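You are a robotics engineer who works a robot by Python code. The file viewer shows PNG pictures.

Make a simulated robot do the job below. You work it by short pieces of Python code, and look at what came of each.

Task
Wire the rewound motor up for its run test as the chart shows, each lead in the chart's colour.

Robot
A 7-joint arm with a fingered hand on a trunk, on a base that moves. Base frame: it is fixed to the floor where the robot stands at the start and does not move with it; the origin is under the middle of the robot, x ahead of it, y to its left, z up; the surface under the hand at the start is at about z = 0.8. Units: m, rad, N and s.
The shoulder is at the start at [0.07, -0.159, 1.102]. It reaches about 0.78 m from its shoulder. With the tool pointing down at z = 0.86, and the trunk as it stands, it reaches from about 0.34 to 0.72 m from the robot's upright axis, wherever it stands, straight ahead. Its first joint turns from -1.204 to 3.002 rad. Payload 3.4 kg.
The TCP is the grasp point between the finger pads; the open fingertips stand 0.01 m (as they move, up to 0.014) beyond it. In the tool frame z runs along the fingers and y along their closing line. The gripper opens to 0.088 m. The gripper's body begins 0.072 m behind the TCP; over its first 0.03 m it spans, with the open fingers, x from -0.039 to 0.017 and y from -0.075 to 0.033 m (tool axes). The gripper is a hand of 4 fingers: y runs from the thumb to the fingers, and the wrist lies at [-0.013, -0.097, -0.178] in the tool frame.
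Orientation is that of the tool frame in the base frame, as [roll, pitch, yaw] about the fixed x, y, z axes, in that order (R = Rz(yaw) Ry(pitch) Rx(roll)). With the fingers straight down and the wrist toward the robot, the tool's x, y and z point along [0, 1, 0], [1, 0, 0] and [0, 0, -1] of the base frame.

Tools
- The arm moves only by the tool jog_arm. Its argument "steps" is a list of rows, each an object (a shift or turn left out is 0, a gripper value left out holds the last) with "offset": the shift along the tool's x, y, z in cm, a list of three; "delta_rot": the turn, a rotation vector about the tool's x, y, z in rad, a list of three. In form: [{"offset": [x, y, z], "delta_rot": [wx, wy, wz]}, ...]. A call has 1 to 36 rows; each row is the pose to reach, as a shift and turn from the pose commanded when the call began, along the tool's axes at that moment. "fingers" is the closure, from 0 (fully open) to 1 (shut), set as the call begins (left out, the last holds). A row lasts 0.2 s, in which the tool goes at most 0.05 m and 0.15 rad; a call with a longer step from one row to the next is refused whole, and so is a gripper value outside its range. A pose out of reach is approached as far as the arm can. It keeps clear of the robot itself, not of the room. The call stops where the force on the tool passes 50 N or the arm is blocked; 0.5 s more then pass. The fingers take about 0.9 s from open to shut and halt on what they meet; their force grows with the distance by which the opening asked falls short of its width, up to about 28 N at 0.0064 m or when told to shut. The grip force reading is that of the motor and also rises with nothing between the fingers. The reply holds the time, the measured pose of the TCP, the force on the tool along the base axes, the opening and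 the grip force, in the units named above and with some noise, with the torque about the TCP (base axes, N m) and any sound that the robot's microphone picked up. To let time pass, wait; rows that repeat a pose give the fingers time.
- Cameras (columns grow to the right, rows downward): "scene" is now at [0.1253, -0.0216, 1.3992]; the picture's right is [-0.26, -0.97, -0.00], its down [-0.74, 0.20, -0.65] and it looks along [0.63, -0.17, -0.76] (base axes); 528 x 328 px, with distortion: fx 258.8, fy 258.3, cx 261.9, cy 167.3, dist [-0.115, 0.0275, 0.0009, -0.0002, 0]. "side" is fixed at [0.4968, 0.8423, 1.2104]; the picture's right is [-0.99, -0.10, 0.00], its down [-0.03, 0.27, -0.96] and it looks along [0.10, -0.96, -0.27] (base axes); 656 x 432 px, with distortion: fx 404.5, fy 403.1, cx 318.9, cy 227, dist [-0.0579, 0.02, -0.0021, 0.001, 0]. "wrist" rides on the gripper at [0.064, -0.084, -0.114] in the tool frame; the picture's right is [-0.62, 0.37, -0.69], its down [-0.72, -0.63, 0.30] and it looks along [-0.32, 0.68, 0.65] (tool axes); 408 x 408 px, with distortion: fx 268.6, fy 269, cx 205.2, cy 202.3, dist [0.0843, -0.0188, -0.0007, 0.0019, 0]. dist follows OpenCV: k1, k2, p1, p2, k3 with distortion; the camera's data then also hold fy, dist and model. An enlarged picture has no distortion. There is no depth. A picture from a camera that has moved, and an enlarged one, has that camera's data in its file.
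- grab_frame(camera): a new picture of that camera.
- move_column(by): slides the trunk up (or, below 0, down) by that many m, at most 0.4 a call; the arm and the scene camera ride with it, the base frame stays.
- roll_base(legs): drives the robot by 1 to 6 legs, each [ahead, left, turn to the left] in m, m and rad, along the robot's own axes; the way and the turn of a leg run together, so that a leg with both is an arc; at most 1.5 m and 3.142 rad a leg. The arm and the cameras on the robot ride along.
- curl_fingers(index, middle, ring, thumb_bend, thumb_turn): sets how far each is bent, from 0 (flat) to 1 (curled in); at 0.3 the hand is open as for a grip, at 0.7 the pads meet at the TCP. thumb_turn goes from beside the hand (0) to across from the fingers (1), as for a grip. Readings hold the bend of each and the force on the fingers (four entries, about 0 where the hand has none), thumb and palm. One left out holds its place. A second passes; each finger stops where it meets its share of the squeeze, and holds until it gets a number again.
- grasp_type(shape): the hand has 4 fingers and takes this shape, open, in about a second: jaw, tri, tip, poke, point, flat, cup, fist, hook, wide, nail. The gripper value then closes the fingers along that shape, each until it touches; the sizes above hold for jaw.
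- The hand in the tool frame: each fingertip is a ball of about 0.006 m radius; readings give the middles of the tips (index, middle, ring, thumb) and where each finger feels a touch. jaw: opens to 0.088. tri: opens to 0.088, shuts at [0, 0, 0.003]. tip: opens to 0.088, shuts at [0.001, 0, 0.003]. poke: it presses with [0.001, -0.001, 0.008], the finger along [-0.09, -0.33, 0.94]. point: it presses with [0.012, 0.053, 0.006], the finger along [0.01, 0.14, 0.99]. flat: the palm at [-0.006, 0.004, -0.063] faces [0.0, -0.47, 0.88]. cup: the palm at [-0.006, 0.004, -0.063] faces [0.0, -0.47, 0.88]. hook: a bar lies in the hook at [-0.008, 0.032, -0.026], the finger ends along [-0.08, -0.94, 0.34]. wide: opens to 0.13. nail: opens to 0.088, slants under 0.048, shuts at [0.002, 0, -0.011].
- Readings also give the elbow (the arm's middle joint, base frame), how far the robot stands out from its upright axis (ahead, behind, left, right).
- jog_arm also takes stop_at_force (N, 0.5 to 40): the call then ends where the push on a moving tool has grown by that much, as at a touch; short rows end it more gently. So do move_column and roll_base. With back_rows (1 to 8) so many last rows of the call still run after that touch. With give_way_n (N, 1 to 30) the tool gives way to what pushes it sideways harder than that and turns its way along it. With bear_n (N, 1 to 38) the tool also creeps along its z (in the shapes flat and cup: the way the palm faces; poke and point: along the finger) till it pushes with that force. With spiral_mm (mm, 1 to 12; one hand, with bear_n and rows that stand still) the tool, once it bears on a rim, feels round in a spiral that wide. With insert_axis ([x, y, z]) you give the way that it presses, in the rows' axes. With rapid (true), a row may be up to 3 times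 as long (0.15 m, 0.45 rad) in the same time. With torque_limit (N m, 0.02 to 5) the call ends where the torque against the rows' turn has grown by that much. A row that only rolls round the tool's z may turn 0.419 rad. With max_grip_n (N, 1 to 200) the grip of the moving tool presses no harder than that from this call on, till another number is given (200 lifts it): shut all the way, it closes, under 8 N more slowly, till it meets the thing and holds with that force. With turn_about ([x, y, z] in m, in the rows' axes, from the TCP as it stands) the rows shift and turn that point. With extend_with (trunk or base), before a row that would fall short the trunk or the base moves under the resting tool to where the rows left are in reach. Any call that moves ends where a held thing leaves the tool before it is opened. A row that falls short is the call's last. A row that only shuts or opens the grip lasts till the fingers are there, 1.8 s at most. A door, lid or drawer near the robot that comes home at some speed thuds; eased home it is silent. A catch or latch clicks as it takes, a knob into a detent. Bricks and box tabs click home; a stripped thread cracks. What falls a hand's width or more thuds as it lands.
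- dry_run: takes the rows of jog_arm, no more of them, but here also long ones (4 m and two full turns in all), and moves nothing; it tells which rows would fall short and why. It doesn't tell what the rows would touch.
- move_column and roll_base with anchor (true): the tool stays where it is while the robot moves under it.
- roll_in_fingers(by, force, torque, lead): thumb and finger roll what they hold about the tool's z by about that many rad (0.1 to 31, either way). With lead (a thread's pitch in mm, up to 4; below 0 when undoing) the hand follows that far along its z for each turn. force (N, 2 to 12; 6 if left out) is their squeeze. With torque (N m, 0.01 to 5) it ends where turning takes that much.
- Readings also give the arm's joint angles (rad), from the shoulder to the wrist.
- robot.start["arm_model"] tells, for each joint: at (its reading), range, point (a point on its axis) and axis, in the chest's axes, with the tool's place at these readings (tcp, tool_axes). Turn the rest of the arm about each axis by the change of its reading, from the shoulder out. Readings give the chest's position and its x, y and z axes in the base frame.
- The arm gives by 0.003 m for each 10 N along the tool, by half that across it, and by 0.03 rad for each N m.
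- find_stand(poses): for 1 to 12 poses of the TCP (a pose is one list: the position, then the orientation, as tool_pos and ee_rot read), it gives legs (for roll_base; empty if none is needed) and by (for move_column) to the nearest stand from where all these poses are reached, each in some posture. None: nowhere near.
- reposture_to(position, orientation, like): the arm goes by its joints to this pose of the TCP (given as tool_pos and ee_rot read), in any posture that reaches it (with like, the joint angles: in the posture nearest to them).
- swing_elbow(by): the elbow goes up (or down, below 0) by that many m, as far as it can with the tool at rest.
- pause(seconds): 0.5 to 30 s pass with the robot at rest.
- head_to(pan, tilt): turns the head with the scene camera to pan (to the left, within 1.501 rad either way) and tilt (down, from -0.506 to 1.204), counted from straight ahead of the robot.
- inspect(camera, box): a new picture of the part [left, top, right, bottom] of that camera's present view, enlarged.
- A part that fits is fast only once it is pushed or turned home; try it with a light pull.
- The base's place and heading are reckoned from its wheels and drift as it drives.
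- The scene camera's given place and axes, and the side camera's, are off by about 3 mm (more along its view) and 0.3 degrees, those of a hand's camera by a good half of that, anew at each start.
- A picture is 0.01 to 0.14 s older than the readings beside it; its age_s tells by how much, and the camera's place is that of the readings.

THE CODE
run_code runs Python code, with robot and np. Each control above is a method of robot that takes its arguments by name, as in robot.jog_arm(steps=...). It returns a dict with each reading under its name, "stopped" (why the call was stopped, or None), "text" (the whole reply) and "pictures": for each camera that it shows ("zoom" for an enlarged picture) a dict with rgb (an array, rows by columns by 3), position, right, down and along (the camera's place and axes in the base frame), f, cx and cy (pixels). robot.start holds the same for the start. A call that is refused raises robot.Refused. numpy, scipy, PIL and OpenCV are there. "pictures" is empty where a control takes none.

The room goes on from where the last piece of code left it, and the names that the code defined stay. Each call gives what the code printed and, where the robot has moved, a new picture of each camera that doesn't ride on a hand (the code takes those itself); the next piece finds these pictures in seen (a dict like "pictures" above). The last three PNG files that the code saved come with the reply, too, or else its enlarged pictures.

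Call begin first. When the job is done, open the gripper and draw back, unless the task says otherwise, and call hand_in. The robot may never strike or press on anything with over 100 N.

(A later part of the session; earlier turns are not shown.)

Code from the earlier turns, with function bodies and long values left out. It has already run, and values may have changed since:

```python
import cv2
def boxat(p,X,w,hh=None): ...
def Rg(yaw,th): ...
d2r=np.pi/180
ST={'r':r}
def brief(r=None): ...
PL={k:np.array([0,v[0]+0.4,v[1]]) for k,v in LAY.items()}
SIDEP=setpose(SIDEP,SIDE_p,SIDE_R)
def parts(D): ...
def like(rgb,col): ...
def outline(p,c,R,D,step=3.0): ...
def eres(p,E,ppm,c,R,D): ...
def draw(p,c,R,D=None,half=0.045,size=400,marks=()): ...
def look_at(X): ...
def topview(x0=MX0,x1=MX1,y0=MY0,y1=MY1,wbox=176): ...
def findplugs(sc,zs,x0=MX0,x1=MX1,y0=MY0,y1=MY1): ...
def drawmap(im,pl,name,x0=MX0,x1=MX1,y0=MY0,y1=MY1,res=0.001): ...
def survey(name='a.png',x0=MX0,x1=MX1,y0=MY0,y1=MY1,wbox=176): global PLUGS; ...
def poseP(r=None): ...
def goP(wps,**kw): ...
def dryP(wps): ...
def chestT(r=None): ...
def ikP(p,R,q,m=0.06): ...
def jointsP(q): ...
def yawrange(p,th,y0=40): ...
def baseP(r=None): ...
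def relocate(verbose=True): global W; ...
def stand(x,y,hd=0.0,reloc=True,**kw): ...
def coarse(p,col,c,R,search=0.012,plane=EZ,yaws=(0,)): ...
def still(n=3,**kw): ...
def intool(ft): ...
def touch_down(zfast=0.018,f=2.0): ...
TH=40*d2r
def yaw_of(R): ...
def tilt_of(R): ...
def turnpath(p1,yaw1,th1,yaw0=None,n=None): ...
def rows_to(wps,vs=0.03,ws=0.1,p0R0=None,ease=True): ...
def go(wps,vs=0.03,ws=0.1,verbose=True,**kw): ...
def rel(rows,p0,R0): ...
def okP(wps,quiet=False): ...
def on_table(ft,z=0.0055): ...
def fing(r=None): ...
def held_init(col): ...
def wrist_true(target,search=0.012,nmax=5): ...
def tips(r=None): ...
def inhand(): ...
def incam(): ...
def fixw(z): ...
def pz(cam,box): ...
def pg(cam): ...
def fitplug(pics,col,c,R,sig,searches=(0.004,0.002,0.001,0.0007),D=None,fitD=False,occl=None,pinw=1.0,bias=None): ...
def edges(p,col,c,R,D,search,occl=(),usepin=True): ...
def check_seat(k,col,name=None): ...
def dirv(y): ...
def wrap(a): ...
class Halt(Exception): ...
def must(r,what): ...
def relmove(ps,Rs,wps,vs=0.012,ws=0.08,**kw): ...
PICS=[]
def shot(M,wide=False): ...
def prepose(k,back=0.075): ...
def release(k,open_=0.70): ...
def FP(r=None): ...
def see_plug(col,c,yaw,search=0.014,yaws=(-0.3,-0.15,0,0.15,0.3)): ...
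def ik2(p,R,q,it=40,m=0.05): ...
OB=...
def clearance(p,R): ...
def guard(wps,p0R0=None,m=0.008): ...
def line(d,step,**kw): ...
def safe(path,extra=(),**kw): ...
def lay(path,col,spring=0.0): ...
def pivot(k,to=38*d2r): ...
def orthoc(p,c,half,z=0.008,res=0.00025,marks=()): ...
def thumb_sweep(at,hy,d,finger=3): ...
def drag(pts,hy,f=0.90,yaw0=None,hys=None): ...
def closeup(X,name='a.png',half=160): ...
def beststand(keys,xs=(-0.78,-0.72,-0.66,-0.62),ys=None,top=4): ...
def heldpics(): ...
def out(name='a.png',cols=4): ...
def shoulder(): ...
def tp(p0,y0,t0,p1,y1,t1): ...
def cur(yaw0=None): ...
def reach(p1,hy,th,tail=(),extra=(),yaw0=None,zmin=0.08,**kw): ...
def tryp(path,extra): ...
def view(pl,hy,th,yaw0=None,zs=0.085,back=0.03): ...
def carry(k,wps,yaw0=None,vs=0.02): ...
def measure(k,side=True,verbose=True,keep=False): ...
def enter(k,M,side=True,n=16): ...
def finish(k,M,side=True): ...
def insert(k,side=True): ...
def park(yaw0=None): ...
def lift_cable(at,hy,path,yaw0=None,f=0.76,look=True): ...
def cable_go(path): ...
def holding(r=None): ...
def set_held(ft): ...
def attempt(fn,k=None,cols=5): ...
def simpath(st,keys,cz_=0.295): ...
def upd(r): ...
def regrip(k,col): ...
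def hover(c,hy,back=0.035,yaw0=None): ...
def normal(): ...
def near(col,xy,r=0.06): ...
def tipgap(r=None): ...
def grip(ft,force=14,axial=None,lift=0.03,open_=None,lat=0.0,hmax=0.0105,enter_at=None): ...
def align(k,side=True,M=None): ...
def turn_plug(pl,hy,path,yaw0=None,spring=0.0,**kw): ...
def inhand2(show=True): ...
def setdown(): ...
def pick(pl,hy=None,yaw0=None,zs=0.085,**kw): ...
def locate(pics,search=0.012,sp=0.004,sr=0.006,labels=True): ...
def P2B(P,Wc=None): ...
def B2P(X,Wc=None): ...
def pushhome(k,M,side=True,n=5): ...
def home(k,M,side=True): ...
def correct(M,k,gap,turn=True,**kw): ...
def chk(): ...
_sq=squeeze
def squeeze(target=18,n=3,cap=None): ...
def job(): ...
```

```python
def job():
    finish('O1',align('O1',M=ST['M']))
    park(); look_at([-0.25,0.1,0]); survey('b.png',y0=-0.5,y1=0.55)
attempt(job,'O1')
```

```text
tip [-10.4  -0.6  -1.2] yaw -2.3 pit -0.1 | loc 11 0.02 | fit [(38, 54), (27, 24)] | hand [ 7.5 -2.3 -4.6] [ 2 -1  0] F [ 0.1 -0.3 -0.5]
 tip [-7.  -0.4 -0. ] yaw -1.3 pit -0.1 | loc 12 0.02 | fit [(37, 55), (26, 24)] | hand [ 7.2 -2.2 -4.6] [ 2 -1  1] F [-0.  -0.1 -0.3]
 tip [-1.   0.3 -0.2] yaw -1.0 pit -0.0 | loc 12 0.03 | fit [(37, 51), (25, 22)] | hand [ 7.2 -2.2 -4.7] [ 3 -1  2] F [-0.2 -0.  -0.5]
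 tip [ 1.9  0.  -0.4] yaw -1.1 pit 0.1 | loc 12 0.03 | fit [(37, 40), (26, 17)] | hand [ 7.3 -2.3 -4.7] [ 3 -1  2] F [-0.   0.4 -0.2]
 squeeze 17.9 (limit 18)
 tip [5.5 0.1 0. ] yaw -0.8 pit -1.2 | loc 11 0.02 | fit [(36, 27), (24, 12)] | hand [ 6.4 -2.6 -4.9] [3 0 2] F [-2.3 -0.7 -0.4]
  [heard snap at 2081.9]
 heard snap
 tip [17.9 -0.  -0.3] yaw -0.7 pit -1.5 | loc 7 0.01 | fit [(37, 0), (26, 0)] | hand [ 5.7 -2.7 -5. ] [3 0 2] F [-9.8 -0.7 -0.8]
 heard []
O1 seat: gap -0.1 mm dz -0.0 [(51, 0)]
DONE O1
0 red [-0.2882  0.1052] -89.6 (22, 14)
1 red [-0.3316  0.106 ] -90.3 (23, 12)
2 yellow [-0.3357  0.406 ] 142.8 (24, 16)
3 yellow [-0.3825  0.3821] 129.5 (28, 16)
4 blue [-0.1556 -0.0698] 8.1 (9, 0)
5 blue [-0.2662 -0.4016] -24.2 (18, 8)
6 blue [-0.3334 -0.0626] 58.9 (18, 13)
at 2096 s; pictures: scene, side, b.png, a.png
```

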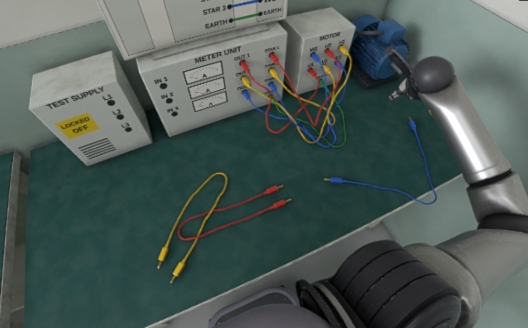

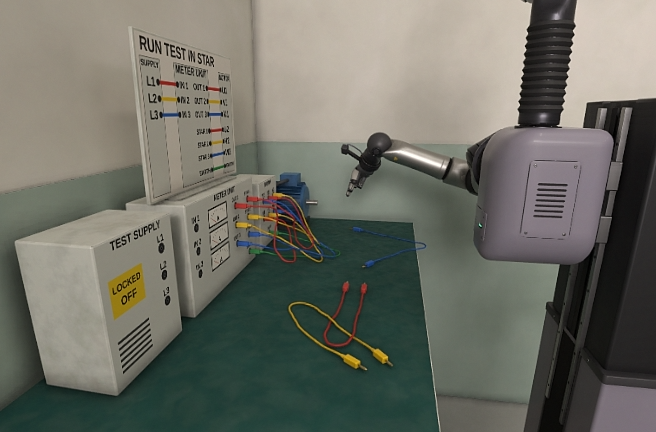

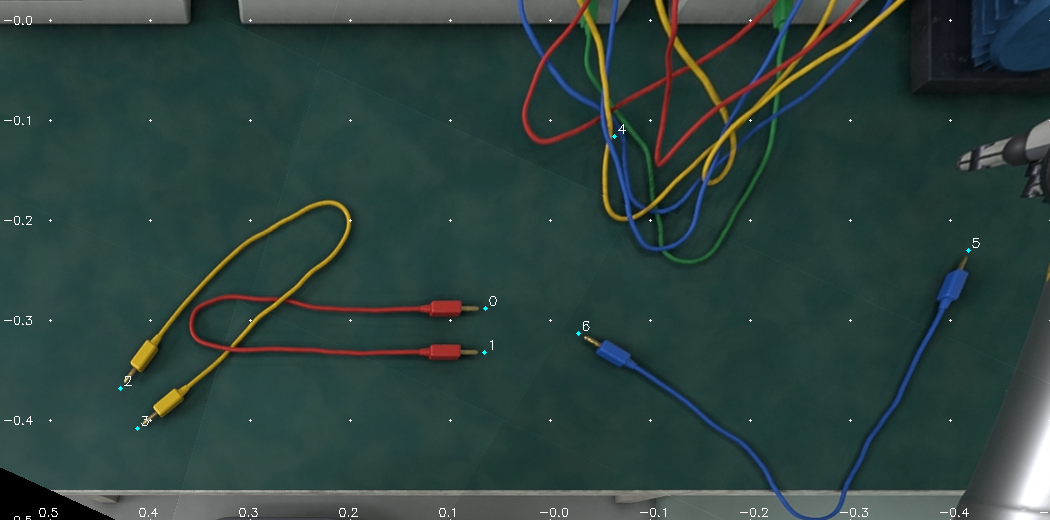

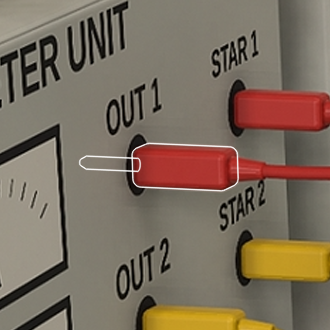

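```python
pl=PLUGS[5]; c=np.r_[pl['c'][:2],0.012]
print('pick'); beststand([(c+[0,0,0.08],pl['yaw'],TH),(c,pl['yaw'],TH),(c+[0,0,0.1],pl['yaw'],TH),([-0.27,-0.33,0.27],0,TH)],xs=(-0.86,-0.8,-0.74,-0.68),ys=np.arange(-0.1,0.2,0.06))
for k in ('I3','L3','I1','L1'):
    print(k); beststand([(PL[k]+[-0.2,0,0.1],0,TH),(prepose(k),0,TH),(PL[k]+[-0.018,0,0.006],0,TH)],xs=(-0.72,-0.67),ys=np.arange(0.35,0.8,0.07),top=2)
print(OB)
```

```text
pick
(0.55, 0.21, -0.86, -0.1, 1.4, [[2.0, 0.5, 0.6, 1.5, 1.3, 1.4, 0.1], [1.8, 0.4, 0.6, 1.4, 1.2, 1.3, 0.2], [2.1, 0.5, 0.6, 1.5, 1.3, 1.4, 0.0], [2.4, 0.7, 0.8, 1.8, 1.3, 1.4, -0.4]])
(0.56, 0.18, -0.86, -0.04, 1.4, [[2.0, 0.6, 0.6, 1.5, 1.2, 1.3, -0.0], [1.8, 0.6, 0.6, 1.4, 1.1, 1.2, 0.1], [2.1, 0.6, 0.6, 1.5, 1.2, 1.3, -0.0], [2.4, 0.8, 0.8, 1.7, 1.2, 1.4, -0.5]])
(0.55, 0.16, -0.86, 0.02, 1.3, [[2.0, 0.8, 0.5, 1.4, 1.1, 1.3, -0.1], [1.8, 0.7, 0.6, 1.3, 1.1, 1.2, -0.0], [2.1, 0.8, 0.6, 1.4, 1.1, 1.3, -0.2], [2.4, 1.0, 0.8, 1.7, 1.1, 1.4, -0.7]])
(0.43, 0.16, -0.8, -0.1, 1.7, [[2.2, 0.6, 0.5, 1.8, 1.2, 1.4, 0.2], [1.9, 0.5, 0.5, 1.7, 1.2, 1.3, 0.4], [2.2, 0.6, 0.5, 1.8, 1.3, 1.4, 0.2], [2.5, 0.8, 0.8, 2.0, 1.2, 1.6, -0.3]])
I3
(0.38, 0.17, -0.67, 0.35, 1.3, [[2.4, 0.3, 0.9, 2.1, 1.5, 1.6, 0.3], [2.0, 0.1, 0.7, 1.6, 1.3, 1.4, 0.1], [1.9, 0.1, 0.8, 1.3, 1.3, 1.3, -0.1]])
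(0.39, 0.2, -0.72, 0.49, 1.1, [[2.4, 0.7, 0.7, 2.1, 1.1, 1.5, -0.1], [2.0, 0.5, 0.7, 1.5, 1.1, 1.2, -0.1], [1.8, 0.3, 0.8, 1.1, 1.1, 1.1, -0.3]])
L3
(0.36, 0.17, -0.67, 0.49, 1.3, [[2.4, 0.3, 0.8, 2.2, 1.5, 1.5, 0.3], [2.0, 0.2, 0.7, 1.6, 1.3, 1.4, 0.1], [1.9, 0.1, 0.8, 1.3, 1.2, 1.3, -0.1]])
(0.44, 0.21, -0.72, 0.56, 1.1, [[2.4, 0.5, 0.7, 2.1, 1.3, 1.5, 0.1], [2.0, 0.3, 0.7, 1.4, 1.2, 1.3, -0.1], [1.8, 0.2, 0.8, 1.1, 1.2, 1.2, -0.3]])
I1
(0.38, 0.2, -0.72, 0.49, 1.2, [[2.5, 0.8, 0.9, 2.0, 1.3, 1.6, -0.3], [2.1, 0.5, 0.8, 1.5, 1.2, 1.3, -0.3], [2.0, 0.4, 0.8, 1.2, 1.2, 1.2, -0.5]])
(0.4, 0.2, -0.72, 0.42, 1.1, [[2.5, 0.5, 0.9, 2.0, 1.4, 1.6, -0.2], [2.1, 0.3, 0.8, 1.5, 1.3, 1.4, -0.2], [2.0, 0.2, 0.8, 1.1, 1.3, 1.3, -0.4]])
L1
(0.4, 0.2, -0.72, 0.56, 1.1, [[2.5, 0.6, 0.9, 2.0, 1.4, 1.6, -0.2], [2.1, 0.4, 0.8, 1.5, 1.3, 1.4, -0.3], [2.0, 0.2, 0.8, 1.1, 1.3, 1.3, -0.4]])
(0.37, 0.2, -0.72, 0.63, 1.2, [[2.5, 0.8, 0.9, 2.0, 1.2, 1.6, -0.3], [2.1, 0.6, 0.8, 1.5, 1.2, 1.3, -0.3], [2.0, 0.4, 0.8, 1.2, 1.2, 1.2, -0.5]])
{'boxes': ([0, -0.3, 0], [0.3, 0.56, 0.24]), 'chart': ([0.02, -0.12, 0.24], [0.3, 0.36, 0.65]), 'motor': ([-0.075, -0.56, 0], [0.3, -0.355, 0.2]), 'shaft': ([-0.125, -0.46, 0.07], [0, -0.41, 0.11]), 'wall': ([-3, -3, -1], [3, -0.555, 3]), 'bench': ([-0.475, -0.56, -0.05], [0.4, 1.5, 0])}
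at 2096 s; pictures: none, as the robot has not moved
```

```python
def job():
    pl=near('blue',[-0.2662,-0.4016],0.02)
    safe((np.array([-0.2,-0.1,0.2]),Rg(0,TH)),vs=0.03)
    stand(-0.79,0.04); pick(pl,force=14,axial=-0.0068); chk()
    safe(turnpath([-0.28,-0.33,0.27],0,TH),vs=0.015,stop_at_force=5); chk()
    stand(-0.79,0.30); chk(); print(poseP()[0]); look_at([-0.3,-0.05,0])
attempt(job)
```

```text
relocate: n 35 med 0.04 dW [ 0.5  4.3 -0.1  3.4]
base [-0.7878  0.033   0.0032]
seen: [-0.2679 -0.402   0.0063] d [-1.6 -0.4  0.3] yaw -23.2 roll,pitch [0.  0.2] [(69, 43)] [0.033] score 0.96
down: 7.0 mm over the plug axis, Fz 2.0 touch [1, 0, 0, 1]
 squeeze 10.8 (limit 26)
in hand [ 7.6 -0.4 -5.3] roll,pitch,yaw [ 1. -0. -1.] [(53, 52)] [ 3.5 -7.6 -2.2  2.6 11.2 -0.8]
open 0.0079 ff [10.9, 0.0, 0.1, 0.0, 10.8, 0.0] tips [0.0013, 0.0076, 0.0039] [0.0015, -0.0112, 0.0023] touch [[0.0005, 0.0054, 0.0029], None, None, [0.0003, -0.0069, 0.0023]] F [-0.24, 0.14, -0.11]
open 0.0079 ff [10.9, 0.0, 0.0, 0.0, 10.8, 0.0] tips [0.0013, 0.0076, 0.0039] [0.0015, -0.0112, 0.0023] touch [[0.0008, 0.0051, 0.0028], None, None, [0.0011, -0.0067, 0.0016]] F [-0.5, 1.0, 0.7]
relocate: n 34 med 0.04 dW [ 1.5 -1.   0.1  1.9]
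base [-0.7888  0.3001  0.0063]
open 0.0079 ff [10.8, 0.1, 0.0, 0.0, 10.8, 0.0] tips [0.0013, 0.0076, 0.0039] [0.0015, -0.0112, 0.0023] touch [[0.0016, 0.0055, 0.0033], None, None, [0.0008, -0.0073, 0.0024]] F [0.04, -0.36, -0.02]
[-0.2814 -0.0573  0.2697]
at 2136 s; pictures: scene, side, a.png
```

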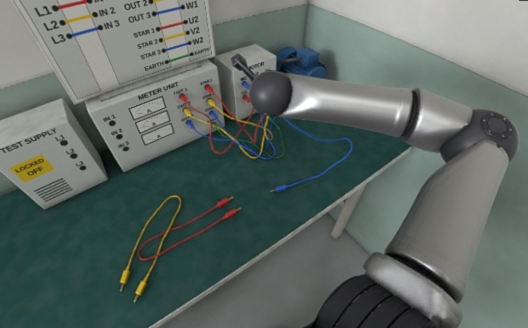

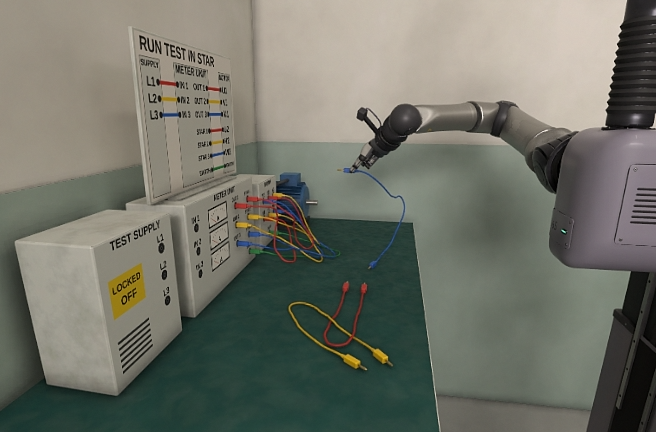

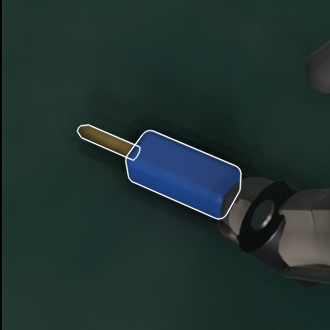

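```python
def job():
    stand(-0.70,0.46); chk(); print(poseP()[0])
    carry('I3',[[-0.17,0.2,0.2],[-0.12,0.27,0.12]]); chk(); look_at([-0.25,0.1,0]); measure('I3',keep=True)
attempt(job,'I3')
```

```text
relocate: n 33 med 0.04 dW [-1.1 -0.9 -0.   0.9]
base [-0.698   0.4581  0.0084]
open 0.0079 ff [10.9, 0.1, 0.0, 0.1, 11.0, 0.0] tips [0.0013, 0.0076, 0.0039] [0.0015, -0.0112, 0.0023] touch [[0.0011, 0.0047, 0.0032], None, None, [0.0014, -0.0067, 0.0019]] F [0.17, -0.23, -0.25]
[-0.1905  0.1004  0.2704]
carried: q [1.899, 0.447, 0.759, 1.566, 1.005, 1.314, -0.019] open 0.0066 ff 11.6 F [-0.5 -0.1  0.1]
open 0.0066 ff [11.6, 0.0, 0.1, 0.1, 11.7, 0.0] tips [0.0067, 0.0074, 0.0039] [-0.0012, -0.0101, 0.0021] touch [[0.006, 0.0039, 0.0031], None, None, [0.0009, -0.007, 0.0021]] F [-0.5, -0.1, 0.1]
HALT skew or lost
at 2153 s; pictures: scene, side, a.png
```

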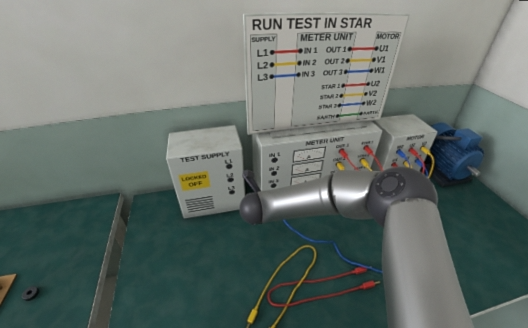

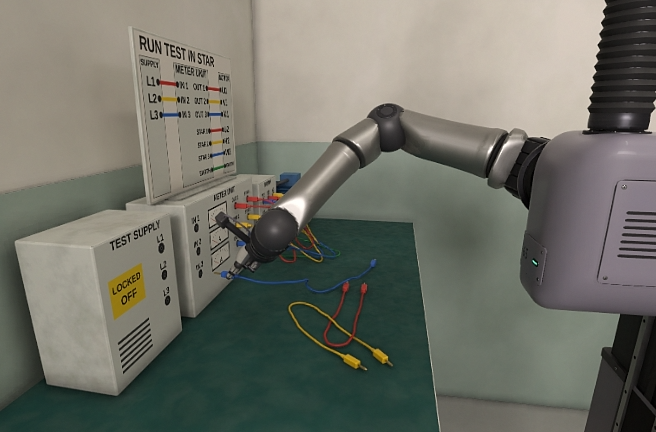

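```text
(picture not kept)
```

```python
def job():
    heldpics(); still(5,fingers=1.0,max_grip_n=7); fing(); heldpics()
    measure('I3',keep=True); fing()
attempt(job,'I3')
```

```text
open 0.0066 ff [3.2, 0.0, 0.0, 0.0, 3.4, 0.1] tips [0.0015, 0.0078, 0.0036] [0.0014, -0.0132, 0.0031] touch [[0.0013, 0.0046, 0.004], None, None, [0.0013, -0.0079, 0.0039]] F [-0.01, 0.17, -0.24]
 tip [-30.8   1.    3.7] yaw -0.6 pit 2.6 | loc 11 0.10 | fit [(39, 56), (31, 29)] | hand [ 7.7  0.4 -4.4] [ 1 -3  0] F [ 0.3  0.1 -0.2]
open 0.0085 ff [3.3, 0.0, 0.1, 0.0, 3.5, 0.0] tips [0.0015, 0.0078, 0.0036] [0.0012, -0.013, 0.0022] touch [[0.0013, 0.0037, 0.0027], None, None, [0.0013, -0.0076, 0.0018]] F [0.28, 0.07, -0.2]
at 2156 s; pictures: scene, side, a.png
```

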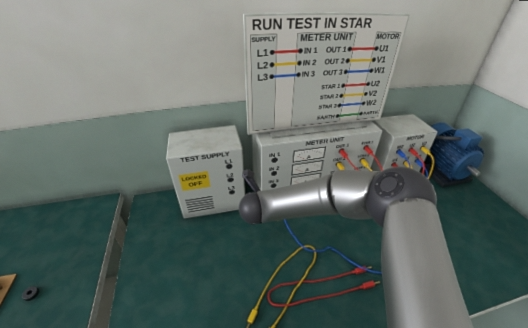

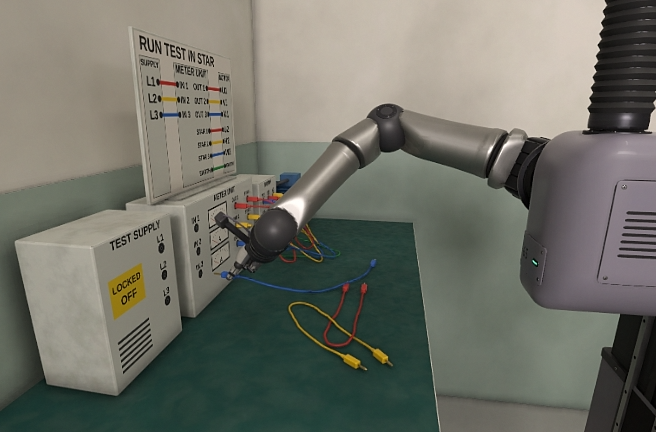

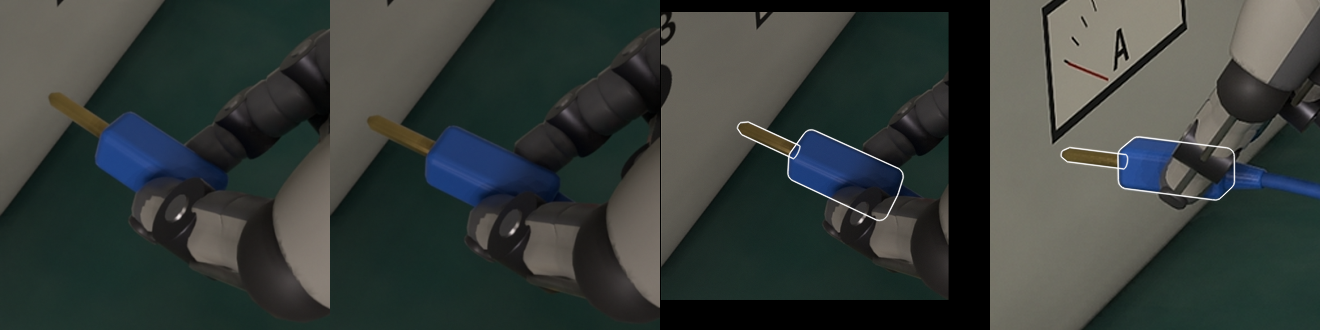

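```python
def job():
    still(4,fingers=1.0,max_grip_n=17); fing()
    insert('I3')
    park(); look_at([-0.25,0.15,0]); survey('b.png',y0=-0.25,y1=0.6)
attempt(job,'I3')
```

```text
open 0.0056 ff [7.2, 0.0, 0.0, 0.0, 7.2, 0.0] tips [0.0015, 0.0078, 0.0036] [0.0008, -0.0114, 0.0016] touch [[0.001, 0.0042, 0.004], None, None, [0.0016, -0.0085, 0.0024]] F [0.23, 0.04, -0.17]
 tip [-30.6   2.2   3.1] yaw 0.8 pit 2.1 | loc 11 0.10 | fit [(39, 56), (33, 29)] | hand [ 7.8  0.7 -4.7] [ 1 -2  1] F [-0.4 -0.2 -0.4]
 tip [-13.7  -1.8  -0.3] yaw 0.1 pit -0.1 | loc 14 0.04 | fit [(39, 56), (30, 28)] | hand [ 7.9  0.6 -4.8] [ 2 -2  1] F [ 0.2  0.2 -0.1]
 tip [-5.2  0.3 -1.5] yaw 0.4 pit 0.1 | loc 14 0.05 | fit [(39, 56), (30, 27)] | hand [ 7.8  0.8 -4.7] [ 3 -2  1] F [-0.2  0.  -0.1]
 tip [-2.3  1.4  0.2] yaw 0.9 pit 0.2 | loc 14 0.05 | fit [(39, 56), (30, 28)] | hand [ 7.6  1.  -4.8] [ 3 -2  2] F [ 0.1  0.3 -0.2]
 tip [-0.9  0.8  0.8] yaw 2.2 pit 0.5 | loc 14 0.05 | fit [(39, 49), (29, 27)] | hand [ 7.7  0.7 -4.4] [ 3 -3  3] F [-0.1 -0.3 -0. ]
 tip [-2.2 -0.8  0.6] yaw 2.4 pit 0.6 | loc 14 0.05 | fit [(39, 55), (29, 29)] | hand [ 7.6  0.7 -4.3] [ 2 -3  3] F [-0.5  0.1  0.1]
 tip [-0.7  0.2  0.4] yaw 2.4 pit 0.8 | loc 14 0.04 | fit [(39, 49), (29, 26)] | hand [ 7.6  0.7 -4.3] [ 2 -3  4] F [-0.2  0.2 -0.2]
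 tip [ 0.9 -0.9  0.5] yaw 0.5 pit 1.0 | loc 14 0.04 | fit [(40, 45), (30, 21)] | hand [ 8.   0.5 -4.2] [ 2 -3  2] F [-0.1  0.2 -0.1]
 squeeze 17.9 (limit 18)
 tip [ 6.3 -0.  -0.2] yaw 1.8 pit -1.2 | loc 14 0.05 | fit [(37, 26), (28, 13)] | hand [ 7.1  0.5 -4.7] [ 3 -1  3] F [-2.7  0.7 -0.3]
  [heard snap at 2178.7]
 heard snap
 tip [17.8  0.1 -0.2] yaw 0.9 pit -0.3 | loc 15 0.06 | fit [(38, 0), (27, 0)] | hand [ 6.1  0.3 -4.6] [ 2 -2  2] F [-8.9  0.5  0.8]
 heard []
I3 seat: gap 0.1 mm dz 0.1 [(61, 0)]
DONE I3
0 red [-0.2877  0.1052] -89.6 (18, 8)
1 red [-0.3312  0.1063] -90.0 (17, 14)
2 yellow [-0.3347  0.4061] 144.1 (14, 14)
3 yellow [-0.3814  0.3824] 131.3 (11, 15)
4 blue [-0.1361 -0.0724] 2.2 (2, 7)
5 blue [-0.3431 -0.0684] -95.8 (17, 11)
at 2192 s; pictures: scene, side, b.png, a.png
```

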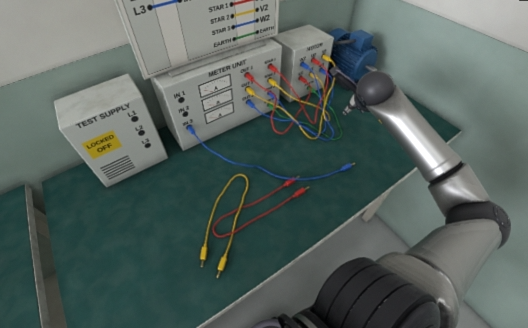

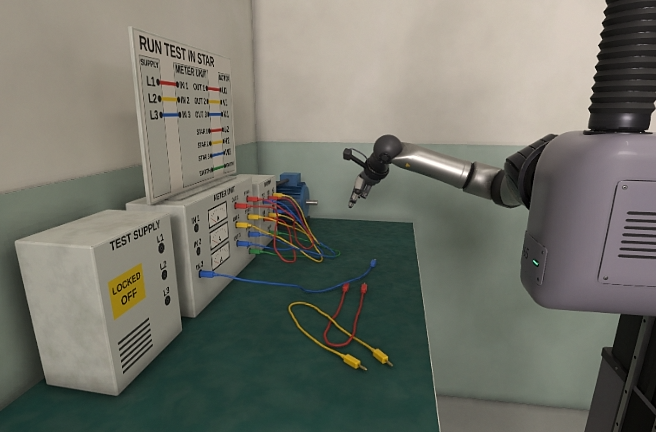

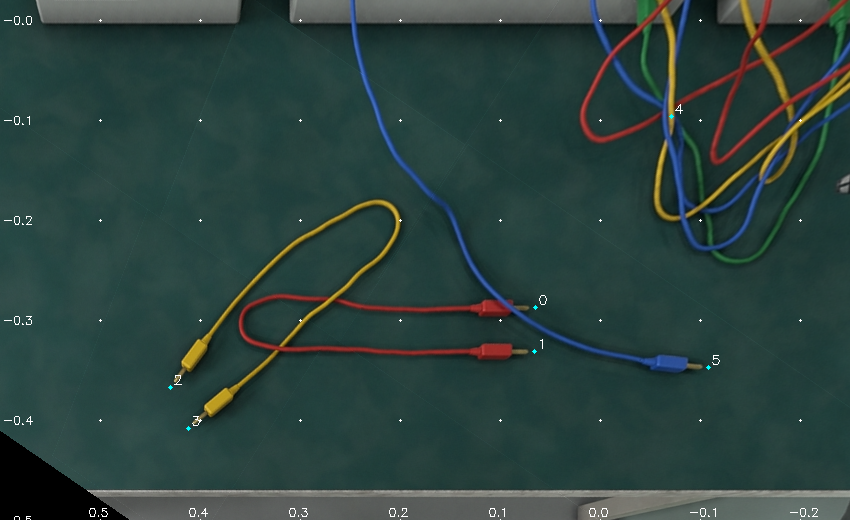

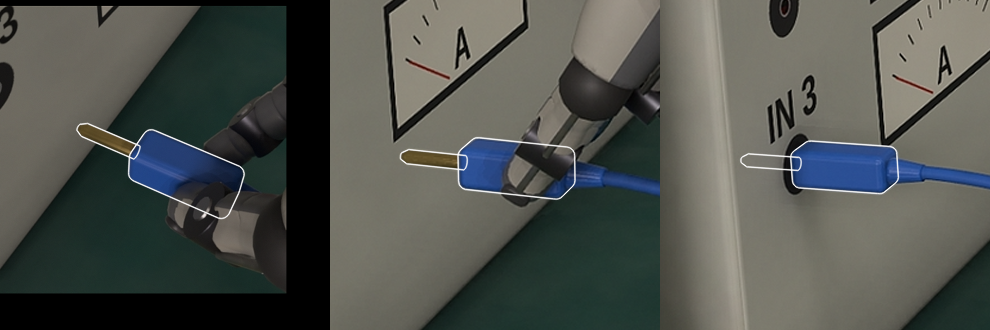

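```python
pl=PLUGS[5]; c=np.r_[pl['c'][:2],0.012]
print('pick'); beststand([(c+[0,0,0.08],pl['yaw'],TH),(c,pl['yaw'],TH),(c+[0,0,0.1],pl['yaw'],TH),([-0.3,0.0,0.22],0,TH)],xs=(-0.9,-0.84,-0.78,-0.72),ys=np.arange(0.1,0.55,0.07))
```

```text
pick
(0.26, 0.21, -0.78, 0.31, 1.1, [[2.1, 0.5, 0.3, 1.3, 2.2, 1.7, 0.6], [1.8, 0.5, 0.4, 1.1, 2.1, 1.6, 0.6], [2.1, 0.5, 0.2, 1.3, 2.2, 1.7, 0.6], [2.5, 1.3, 0.8, 2.3, 0.9, 1.7, -0.5]])
(0.23, 0.16, -0.78, 0.24, 1.2, [[2.1, 0.4, 0.4, 1.3, 2.2, 1.7, 0.7], [1.8, 0.4, 0.4, 1.2, 2.2, 1.7, 0.8], [2.1, 0.4, 0.3, 1.4, 2.3, 1.8, 0.7], [2.5, 0.9, 0.7, 2.3, 1.1, 1.6, -0.2]])
(0.18, 0.16, -0.72, 0.1, 1.5, [[2.0, 0.3, 0.7, 1.6, 2.4, 1.8, 1.2], [1.8, 0.3, 0.7, 1.5, 2.2, 1.7, 1.2], [2.1, 0.3, 0.7, 1.6, 2.4, 1.8, 1.2], [2.5, 0.4, 0.9, 2.3, 1.6, 1.6, 0.3]])
(0.19, 0.14, -0.78, 0.17, 1.2, [[2.0, 0.3, 0.5, 1.3, 2.3, 1.8, 0.9], [1.8, 0.3, 0.5, 1.2, 2.2, 1.7, 0.9], [2.1, 0.3, 0.5, 1.4, 2.3, 1.8, 0.9], [2.5, 0.6, 0.8, 2.2, 1.3, 1.6, 0.0]])
at 2192 s; pictures: none, as the robot has not moved
```

```python
def unskew(lim=17):
    t=tips()
    if abs(t[0]-t[3])>3.2:
        print(' skewed',t); still(5,fingers=1.0,max_grip_n=7); still(4,fingers=1.0,max_grip_n=lim); print(' now',tips())
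    chk()
def job():
    pl=near('blue',[-0.343,-0.068],0.02)
    stand(-0.79,0.28); pick(pl,force=14,axial=-0.0068); chk()
    safe(turnpath([-0.32,-0.02,0.16],-60*d2r,TH),vs=0.015,stop_at_force=5); unskew()
    safe(turnpath([-0.30,0.05,0.30],0,TH),vs=0.015,stop_at_force=5); unskew()
    stand(-0.70,0.58); unskew(); print(poseP()[0])
    carry('L3',[[-0.15,0.41,0.2],[-0.12,0.40,0.12]]); unskew(); look_at([-0.2,0.3,0]); measure('L3',keep=True)
attempt(job,'L3')
```

```text
relocate: n 38 med 0.03 dW [-0.6  0.2  0.1 -0.7]
base [-0.7914  0.2755  0.0031]
seen: [-0.345  -0.0656  0.006 ] d [-1.9  2.8  0. ] yaw -96.2 roll,pitch [ 0.4 -0.1] [(67, 43)] [0.033] score 0.86
down: 6.1 mm over the plug axis, Fz 2.1 touch [1, 0, 0, 1]
 fingers stuck at 0.032799999999999996
 squeeze 11.1 (limit 26)
in hand [ 5.1 -0.6 -6. ] roll,pitch,yaw [ 1. -0.  1.] [(50, 52)] [ 2.9 -8.5 -2.3  0.6 11.3 -1.2]
open 0.0073 ff [11.1, 0.0, 0.0, 0.1, 11.0, 0.0] tips [0.0007, 0.0085, 0.0036] [-0.0003, -0.0113, 0.0013] touch [[0.0009, 0.0044, 0.0031], None, None, [-0.0003, -0.0069, 0.0013]] F [-0.17, -0.72, -0.46]
open 0.0073 ff [11.2, 0.0, 0.1, 0.0, 11.2, 0.0] tips [0.0007, 0.0085, 0.0036] [-0.0003, -0.0113, 0.0013] touch [[0.0007, 0.0052, 0.0035], None, None, [-0.0002, -0.0076, 0.0018]] F [0.1, -0.1, 0.0]
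open 0.005 ff [11.2, 0.0, 0.0, 0.1, 11.3, 0.0] tips [0.0009, 0.0067, 0.0032] [0.003, -0.012, 0.003] touch [[0.0006, 0.0043, 0.0033], None, None, [0.0013, -0.0081, 0.0028]] F [0.0, -0.1, -0.4]
relocate: n 3 med 0.01 dW [-1.4  2.1 -0.   2.2]
RELOCATE FAILED
base [-0.7019  0.5787  0.0091]
open 0.0049 ff [11.7, 0.0, 0.0, 0.0, 11.6, 0.0] tips [0.0005, 0.0087, 0.0039] [0.0002, -0.0102, 0.0027] touch [[0.0008, 0.0048, 0.004], None, None, [-0.0006, -0.0075, 0.003]] F [-0.23, 0.33, -0.02]
[-0.2096  0.361   0.2999]
carried: q [2.0, 0.304, 0.578, 1.548, 1.159, 1.197, 0.051] open 0.005 ff 11.6 F [-0.3  0.6 -0.2]
open 0.005 ff [11.6, 0.1, 0.1, 0.0, 11.5, 0.0] tips [0.0005, 0.0087, 0.0039] [0.0012, -0.0117, 0.0031] touch [[0.0012, 0.0047, 0.0028], None, None, [0.0001, -0.0068, 0.0039]] F [-0.3, 0.6, -0.2]
 tip [-32.3  -1.7   6.2] yaw 0.2 pit 4.7 | loc 14 0.05 | fit [(37, 57), (32, 33)] | hand [ 5.5 -0.2 -5.2] [ 1 -5  1] F [-0.3 -0.3 -0.4]
at 2256 s; pictures: scene, side, a.png
```

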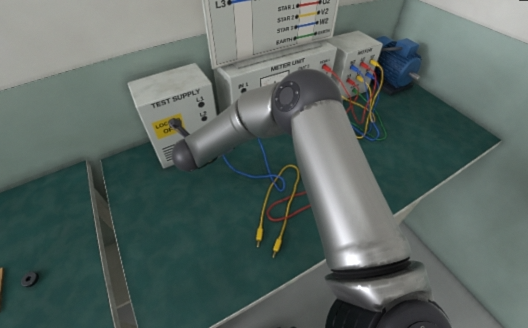

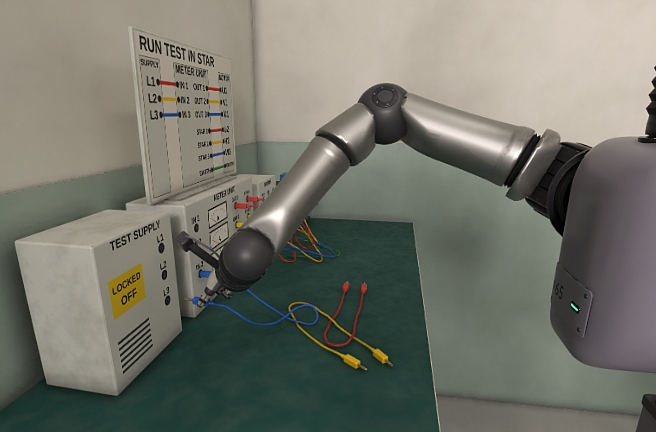

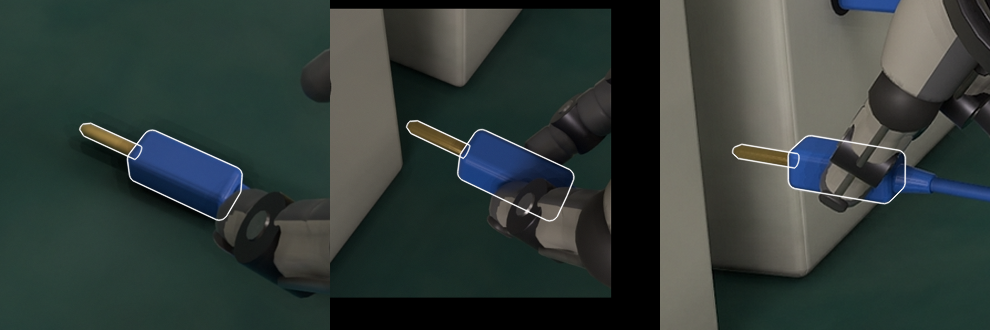

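```python
def job():
    finish('L3',align('L3',M=ST['M']))
    park(); relocate(); look_at([-0.25,0.3,0]); survey('b.png',y0=-0.1,y1=0.65); closeup([-0.29,0.31,0],'c.png')
attempt(job,'L3')
```

```text
tip [-12.2   0.4  -0.7] yaw 0.0 pit 0.1 | loc 12 0.04 | fit [(37, 57), (31, 31)] | hand [ 5.4 -0.  -5. ] [ 0 -5  1] F [ 0.   0.4 -0. ]
 tip [-4.9 -0.1 -0.3] yaw 0.2 pit 0.0 | loc 7 0.03 | fit [(37, 57), (31, 31)] | hand [ 5.4 -0.  -5. ] [ 0 -5  1] F [ 0.  -0.3  0.1]
 tip [-1.7 -0.6 -0.6] yaw 0.3 pit 0.2 | loc 12 0.05 | fit [(37, 55), (31, 31)] | hand [ 5.5 -0.1 -5.1] [ 0 -5  1] F [-0.3  0.1  0.2]
 tip [-1.  -0.1  0.3] yaw 0.3 pit 0.2 | loc 13 0.05 | fit [(37, 51), (31, 29)] | hand [ 5.5 -0.1 -5.1] [ 0 -5  1] F [ 0.4 -0.1  0. ]
 tip [ 1.1 -0.1 -0.1] yaw 0.2 pit -0.0 | loc 9 0.04 | fit [(37, 45), (31, 23)] | hand [ 5.5 -0.1 -5.1] [ 0 -4  1] F [-0.1 -0.1 -0.2]
 pivoted by 3
 squeeze 19.1 (limit 18)
 tip [ 6.2 -0.3 -0.3] yaw 1.6 pit 0.1 | loc 5 0.01 | fit [(35, 26), (30, 13)] | hand [ 4.7 -1.  -5.2] [ 1 -2  2] F [-2.9  0.1 -0.5]
  [heard snap at 2275.2]
 heard snap
 tip [17.9  0.2 -0.1] yaw 1.2 pit -0.8 | loc 5 0.02 | fit [(34, 0), (30, 0)] | hand [ 3.8 -0.5 -5.5] [ 1 -2  2] F [-9.1  0.3 -1.3]
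 heard []
L3 seat: gap 0.3 mm dz 0.2 [(70, 0)]
DONE L3
relocate: n 39 med 0.04 dW [-1.4  2.  -0.1  2.2]
base [-0.6991  0.5783  0.007 ]
0 red [-0.2877  0.1045] -89.6 (18, 8)
1 red [-0.331   0.1052] -90.3 (19, 12)
2 yellow [-0.3351  0.4058] 144.2 (20, 13)
3 yellow [-0.3818  0.3812] 130.2 (22, 12)
at 2290 s; pictures: scene, side, b.png, c.png, a.png
```

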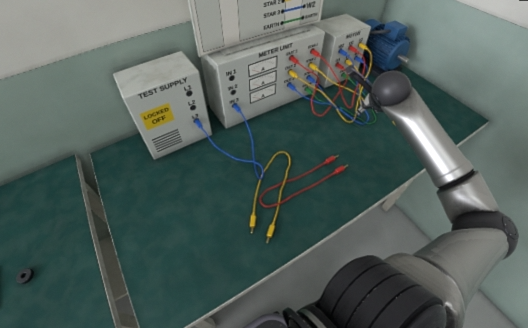

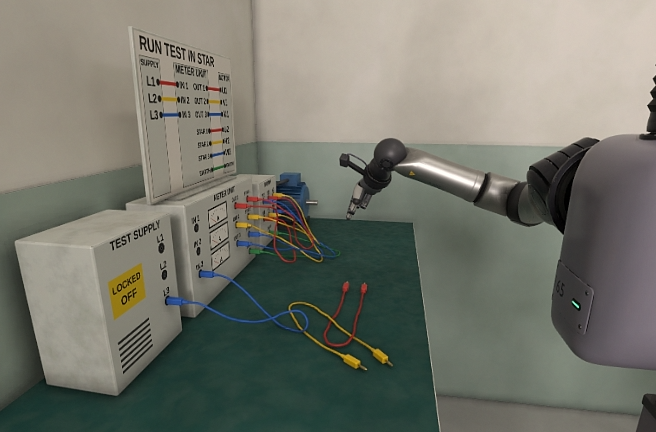

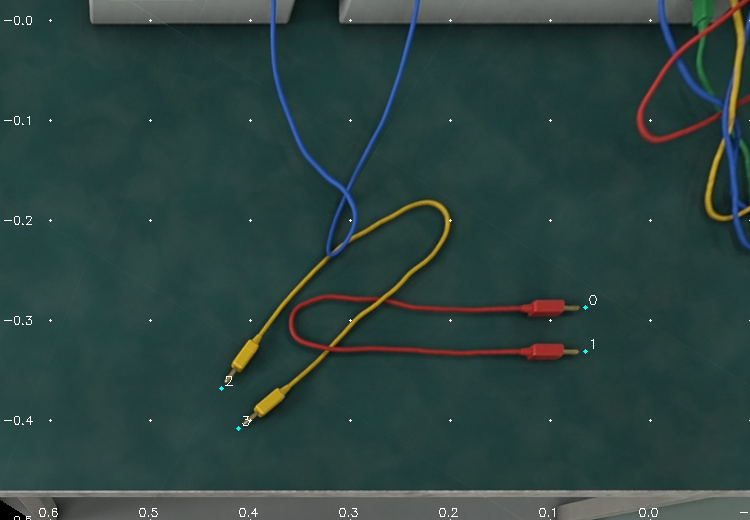

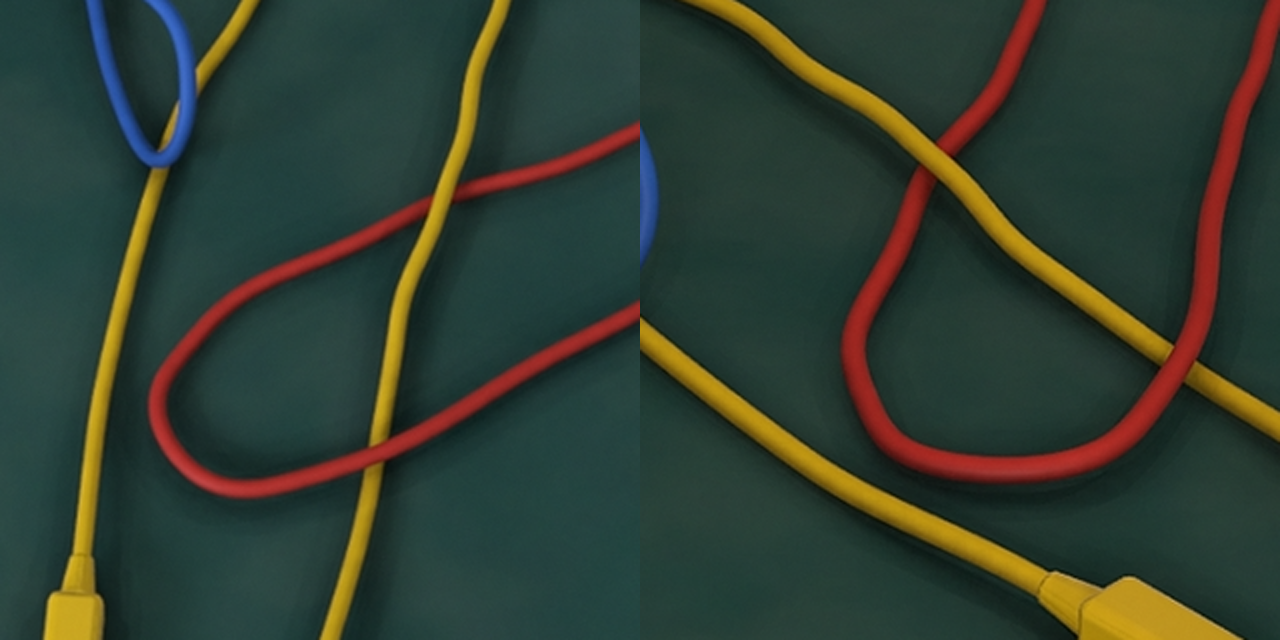

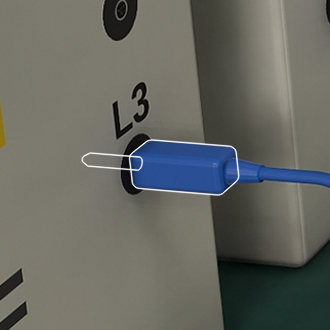

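```python
for i in (2,3):
    pl=PLUGS[i]; c=np.r_[pl['c'][:2],0.012]
    print(i); beststand([(c+[0,0,0.08],pl['yaw'],TH),(c,pl['yaw'],TH),(c+[0,0,0.12],pl['yaw'],TH),([-0.3,0.3,0.22],30*d2r,TH)],xs=(-0.9,-0.84,-0.78,-0.72,-0.66),ys=np.arange(-0.05,0.5,0.07),top=5)
print(ST['r']['text'][-700:])
```

```text
2
(0.31, 0.24, -0.84, 0.3, 1.1, [[1.9, 0.2, 0.7, 1.2, 0.3, -0.8, -0.8], [1.7, 0.2, 0.8, 1.1, 0.2, -0.7, -0.9], [1.9, 0.2, 0.8, 1.3, 0.1, -0.8, -0.7], [2.2, 0.4, 1.0, 2.0, 1.2, 1.4, -0.2]])
(0.29, 0.27, -0.84, 0.37, 1.2, [[2.0, 0.3, 0.6, 1.3, 0.3, -0.8, -0.9], [1.7, 0.3, 0.7, 1.2, 0.2, -0.8, -1.0], [2.0, 0.4, 0.7, 1.3, 0.1, -0.9, -0.8], [2.3, 0.6, 1.0, 2.1, 1.1, 1.3, -0.3]])
(0.24, 0.22, -0.78, 0.23, 1.3, [[2.0, 0.1, 0.8, 1.5, 0.3, -0.5, -0.8], [1.7, 0.1, 0.8, 1.3, 0.2, -0.5, -0.9], [2.0, 0.2, 0.9, 1.5, 0.2, -0.5, -0.6], [2.3, 0.1, 1.1, 2.0, 1.3, 1.5, -0.1]])
(0.21, 0.22, -0.78, 0.3, 1.5, [[2.0, 0.3, 0.7, 1.6, 0.3, -0.6, -0.9], [1.8, 0.3, 0.7, 1.5, 0.3, -0.5, -1.0], [2.1, 0.3, 0.8, 1.6, 0.2, -0.6, -0.7], [2.3, 0.4, 1.1, 2.2, 1.2, 1.5, -0.1]])
(0.32, 0.27, -0.84, 0.23, 0.9, [[1.8, 0.0, 0.8, 1.1, 0.3, -0.7, -0.7], [1.6, 0.0, 0.8, 0.9, 0.1, -0.7, -0.8], [1.9, 0.1, 0.9, 1.1, 0.0, -0.8, -0.5], [2.2, 0.1, 1.1, 1.8, 1.3, 1.4, -0.2]])
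3
(0.32, 0.22, -0.9, 0.3, 1.3, [[2.0, 0.3, 0.6, 1.4, 0.4, -0.5, -0.8], [1.7, 0.3, 0.7, 1.3, 0.4, -0.5, -0.9], [2.1, 0.3, 0.7, 1.5, 0.3, -0.6, -0.7], [2.2, 0.3, 1.0, 1.7, 1.2, 1.3, -0.4]])
(0.34, 0.25, -0.9, 0.23, 1.2, [[1.9, 0.1, 0.7, 1.3, 0.5, -0.5, -0.8], [1.7, 0.1, 0.8, 1.2, 0.4, -0.4, -0.8], [2.0, 0.2, 0.8, 1.4, 0.3, -0.5, -0.5], [2.1, 0.1, 1.1, 1.5, 1.2, 1.3, -0.4]])
(0.31, 0.24, -0.9, 0.37, 1.4, [[2.0, 0.4, 0.5, 1.5, 0.4, -0.6, -0.9], [1.8, 0.4, 0.6, 1.4, 0.4, -0.6, -1.0], [2.1, 0.5, 0.6, 1.5, 0.3, -0.7, -0.7], [2.2, 0.5, 0.9, 1.8, 1.1, 1.2, -0.4]])
(0.29, 0.22, -0.84, 0.16, 1.4, [[2.0, 0.0, 0.8, 1.5, 0.6, -0.2, -0.8], [1.7, 0.0, 0.8, 1.4, 0.4, -0.2, -0.8], [2.1, 0.0, 0.8, 1.5, 0.4, -0.3, -0.5], [2.1, -0.1, 1.2, 1.5, 1.3, 1.5, -0.3]])
(0.3, 0.28, -0.9, 0.44, 1.3, [[2.1, 0.5, 0.4, 1.5, 0.4, -0.8, -1.0], [1.8, 0.5, 0.5, 1.3, 0.4, -0.7, -1.1], [2.1, 0.6, 0.5, 1.5, 0.2, -0.8, -0.8], [2.5, 0.5, 0.6, 1.9, 1.2, 0.9, -0.4]])
ct_force: [0.1, -0.9, 0.1]
moment: [0.0, 0.02, -0.04]
opening: 0.0236
gripper_force: 0.2
shape: tip
bend: [0.57, 0.93, 0.95, 0.59, 1.0]
finger forces: [0.1, 0.0, 0.0, 0.0, 0.0, 0.0]
fingertips: [[0.0, 0.0184, 0.0041], [-0.0067, -0.003, -0.04], [-0.0205, -0.0051, -0.0464], [-0.0003, -0.0198, 0.003]]
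joint angles: [2.592, 1.955, 0.85, 1.836, 0.705, 1.428, -1.593]
elbow: [0.1569, 0.0204, 1.0375]
trunk travel left (down, up): [-0.74, 0.1]
robot x, y, heading: [0.1311, 0.4476, -0.045]
stands out: [0.43, 0.237, 0.261, 0.594]
chest position: [0.1304, 0.4465, 1.1208]
chest axes: [[0.999, -0.0452, 0.0001], [0.0452, 0.999, 0.002], [-0.0002, -0.002, 1.0]]
head pan, tilt: [-0.559, 0.932]
stops so far: 1
at 2290 s; pictures: none, as the robot has not moved
```

```python
def job():
    pl=near('yellow',[-0.3351,0.4058],0.02)
    safe((np.array([-0.24,0.3,0.2]),Rg(10*d2r,TH)),vs=0.03)
    stand(-0.82,0.31); normal(); pick(pl,force=14,axial=-0.0068); chk(); brief()
attempt(job)
```

```text
relocate: n 37 med 0.04 dW [ 1.7  1.  -0.   0.6]
base [-0.8228  0.317   0.0063]
posture [2.587, 1.337, 0.524, 2.414, 0.761, 1.524, -0.431] [0.109, -0.2374, 1.1728]
seen: [-0.3335  0.4076  0.0061] d [1.6 1.8 0.1] yaw 143.4 roll,pitch [0.3 0.4] [(71, 31)] [0.029] score 0.94
down: 4.5 mm over the plug axis, Fz 2.9 touch [1, 0, 0, 1]
 squeeze 10.5 (limit 26)
in hand [ 7.5 -1.1 -3.7] roll,pitch,yaw [ 3. -1. -4.] [(52, 45)] [ 2.4 -9.6 -2.3  2.8  9.9 -0.5]
open 0.0066 ff [12.1, 0.1, 0.0, 0.0, 12.1, 0.0] tips [0.0003, 0.0096, 0.0033] [0.0018, -0.0099, 0.0022] touch [[0.0015, 0.0054, 0.0025], None, None, [0.0018, -0.006, 0.0025]] F [0.26, -0.16, 0.46]
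t 2321.7 p [0.4959, 0.2552, 0.837] rpy [-3.139, -0.698, 2.456] F [0.3, 0.2, -0.5] open 0.0066 q [1.777, 0.19, 0.607, 1.243, 0.424, -0.714, -1.044] elb [0.3318, -0.0163, 1.1519] chest [-0.0024, 0.1947, 1.118] stop None
at 2322 s; pictures: scene, side, a.png
```

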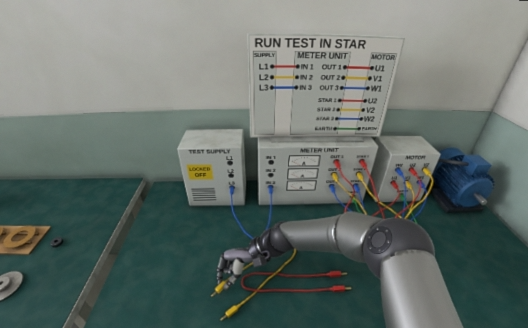

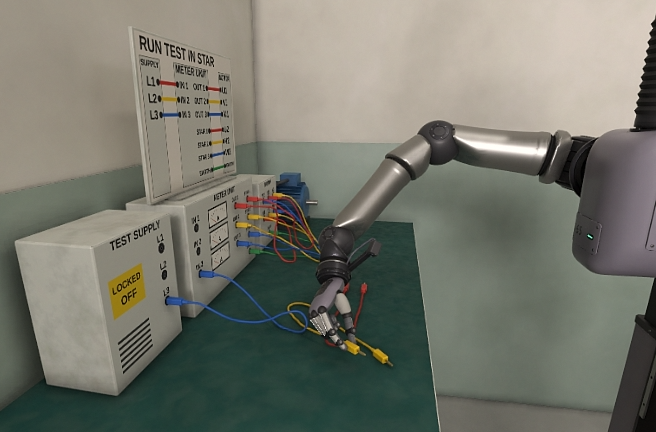

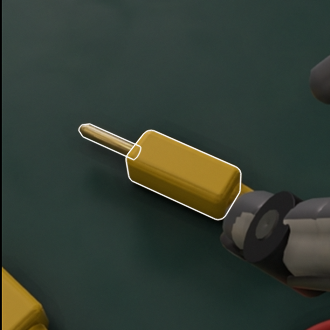

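```python
def job():
    safe(turnpath([-0.34,0.36,0.19],125*d2r,TH,yaw0=143*d2r),vs=0.015,stop_at_force=5); unskew()
    safe(turnpath([-0.33,0.20,0.26],0,TH,yaw0=125*d2r),vs=0.015,stop_at_force=5); unskew()
    look_at([-0.25,0.3,0.05])
    PICS.append(cv2.resize(pz('side',boxat(SIDEP,np.array([-0.25,0.27,0.1]),260))['rgb'],(660,660)))
attempt(job)
```

```text
open 0.0067 ff [12.2, 0.0, 0.0, 0.0, 12.0, 0.0] tips [0.0003, 0.0096, 0.0033] [0.0015, -0.0106, 0.0018] touch [[0.0014, 0.0059, 0.0028], None, None, [0.0011, -0.0065, 0.0033]] F [0.9, 0.0, 0.0]
open 0.0066 ff [11.5, 0.1, 0.0, 0.0, 11.7, 0.0] tips [0.0016, 0.0086, 0.0035] [0.0023, -0.0104, 0.0024] touch [[0.0011, 0.0049, 0.0029], None, None, [0.0011, -0.0064, 0.0024]] F [-0.4, 0.0, -0.4]
at 2338 s; pictures: scene, side, a.png
```

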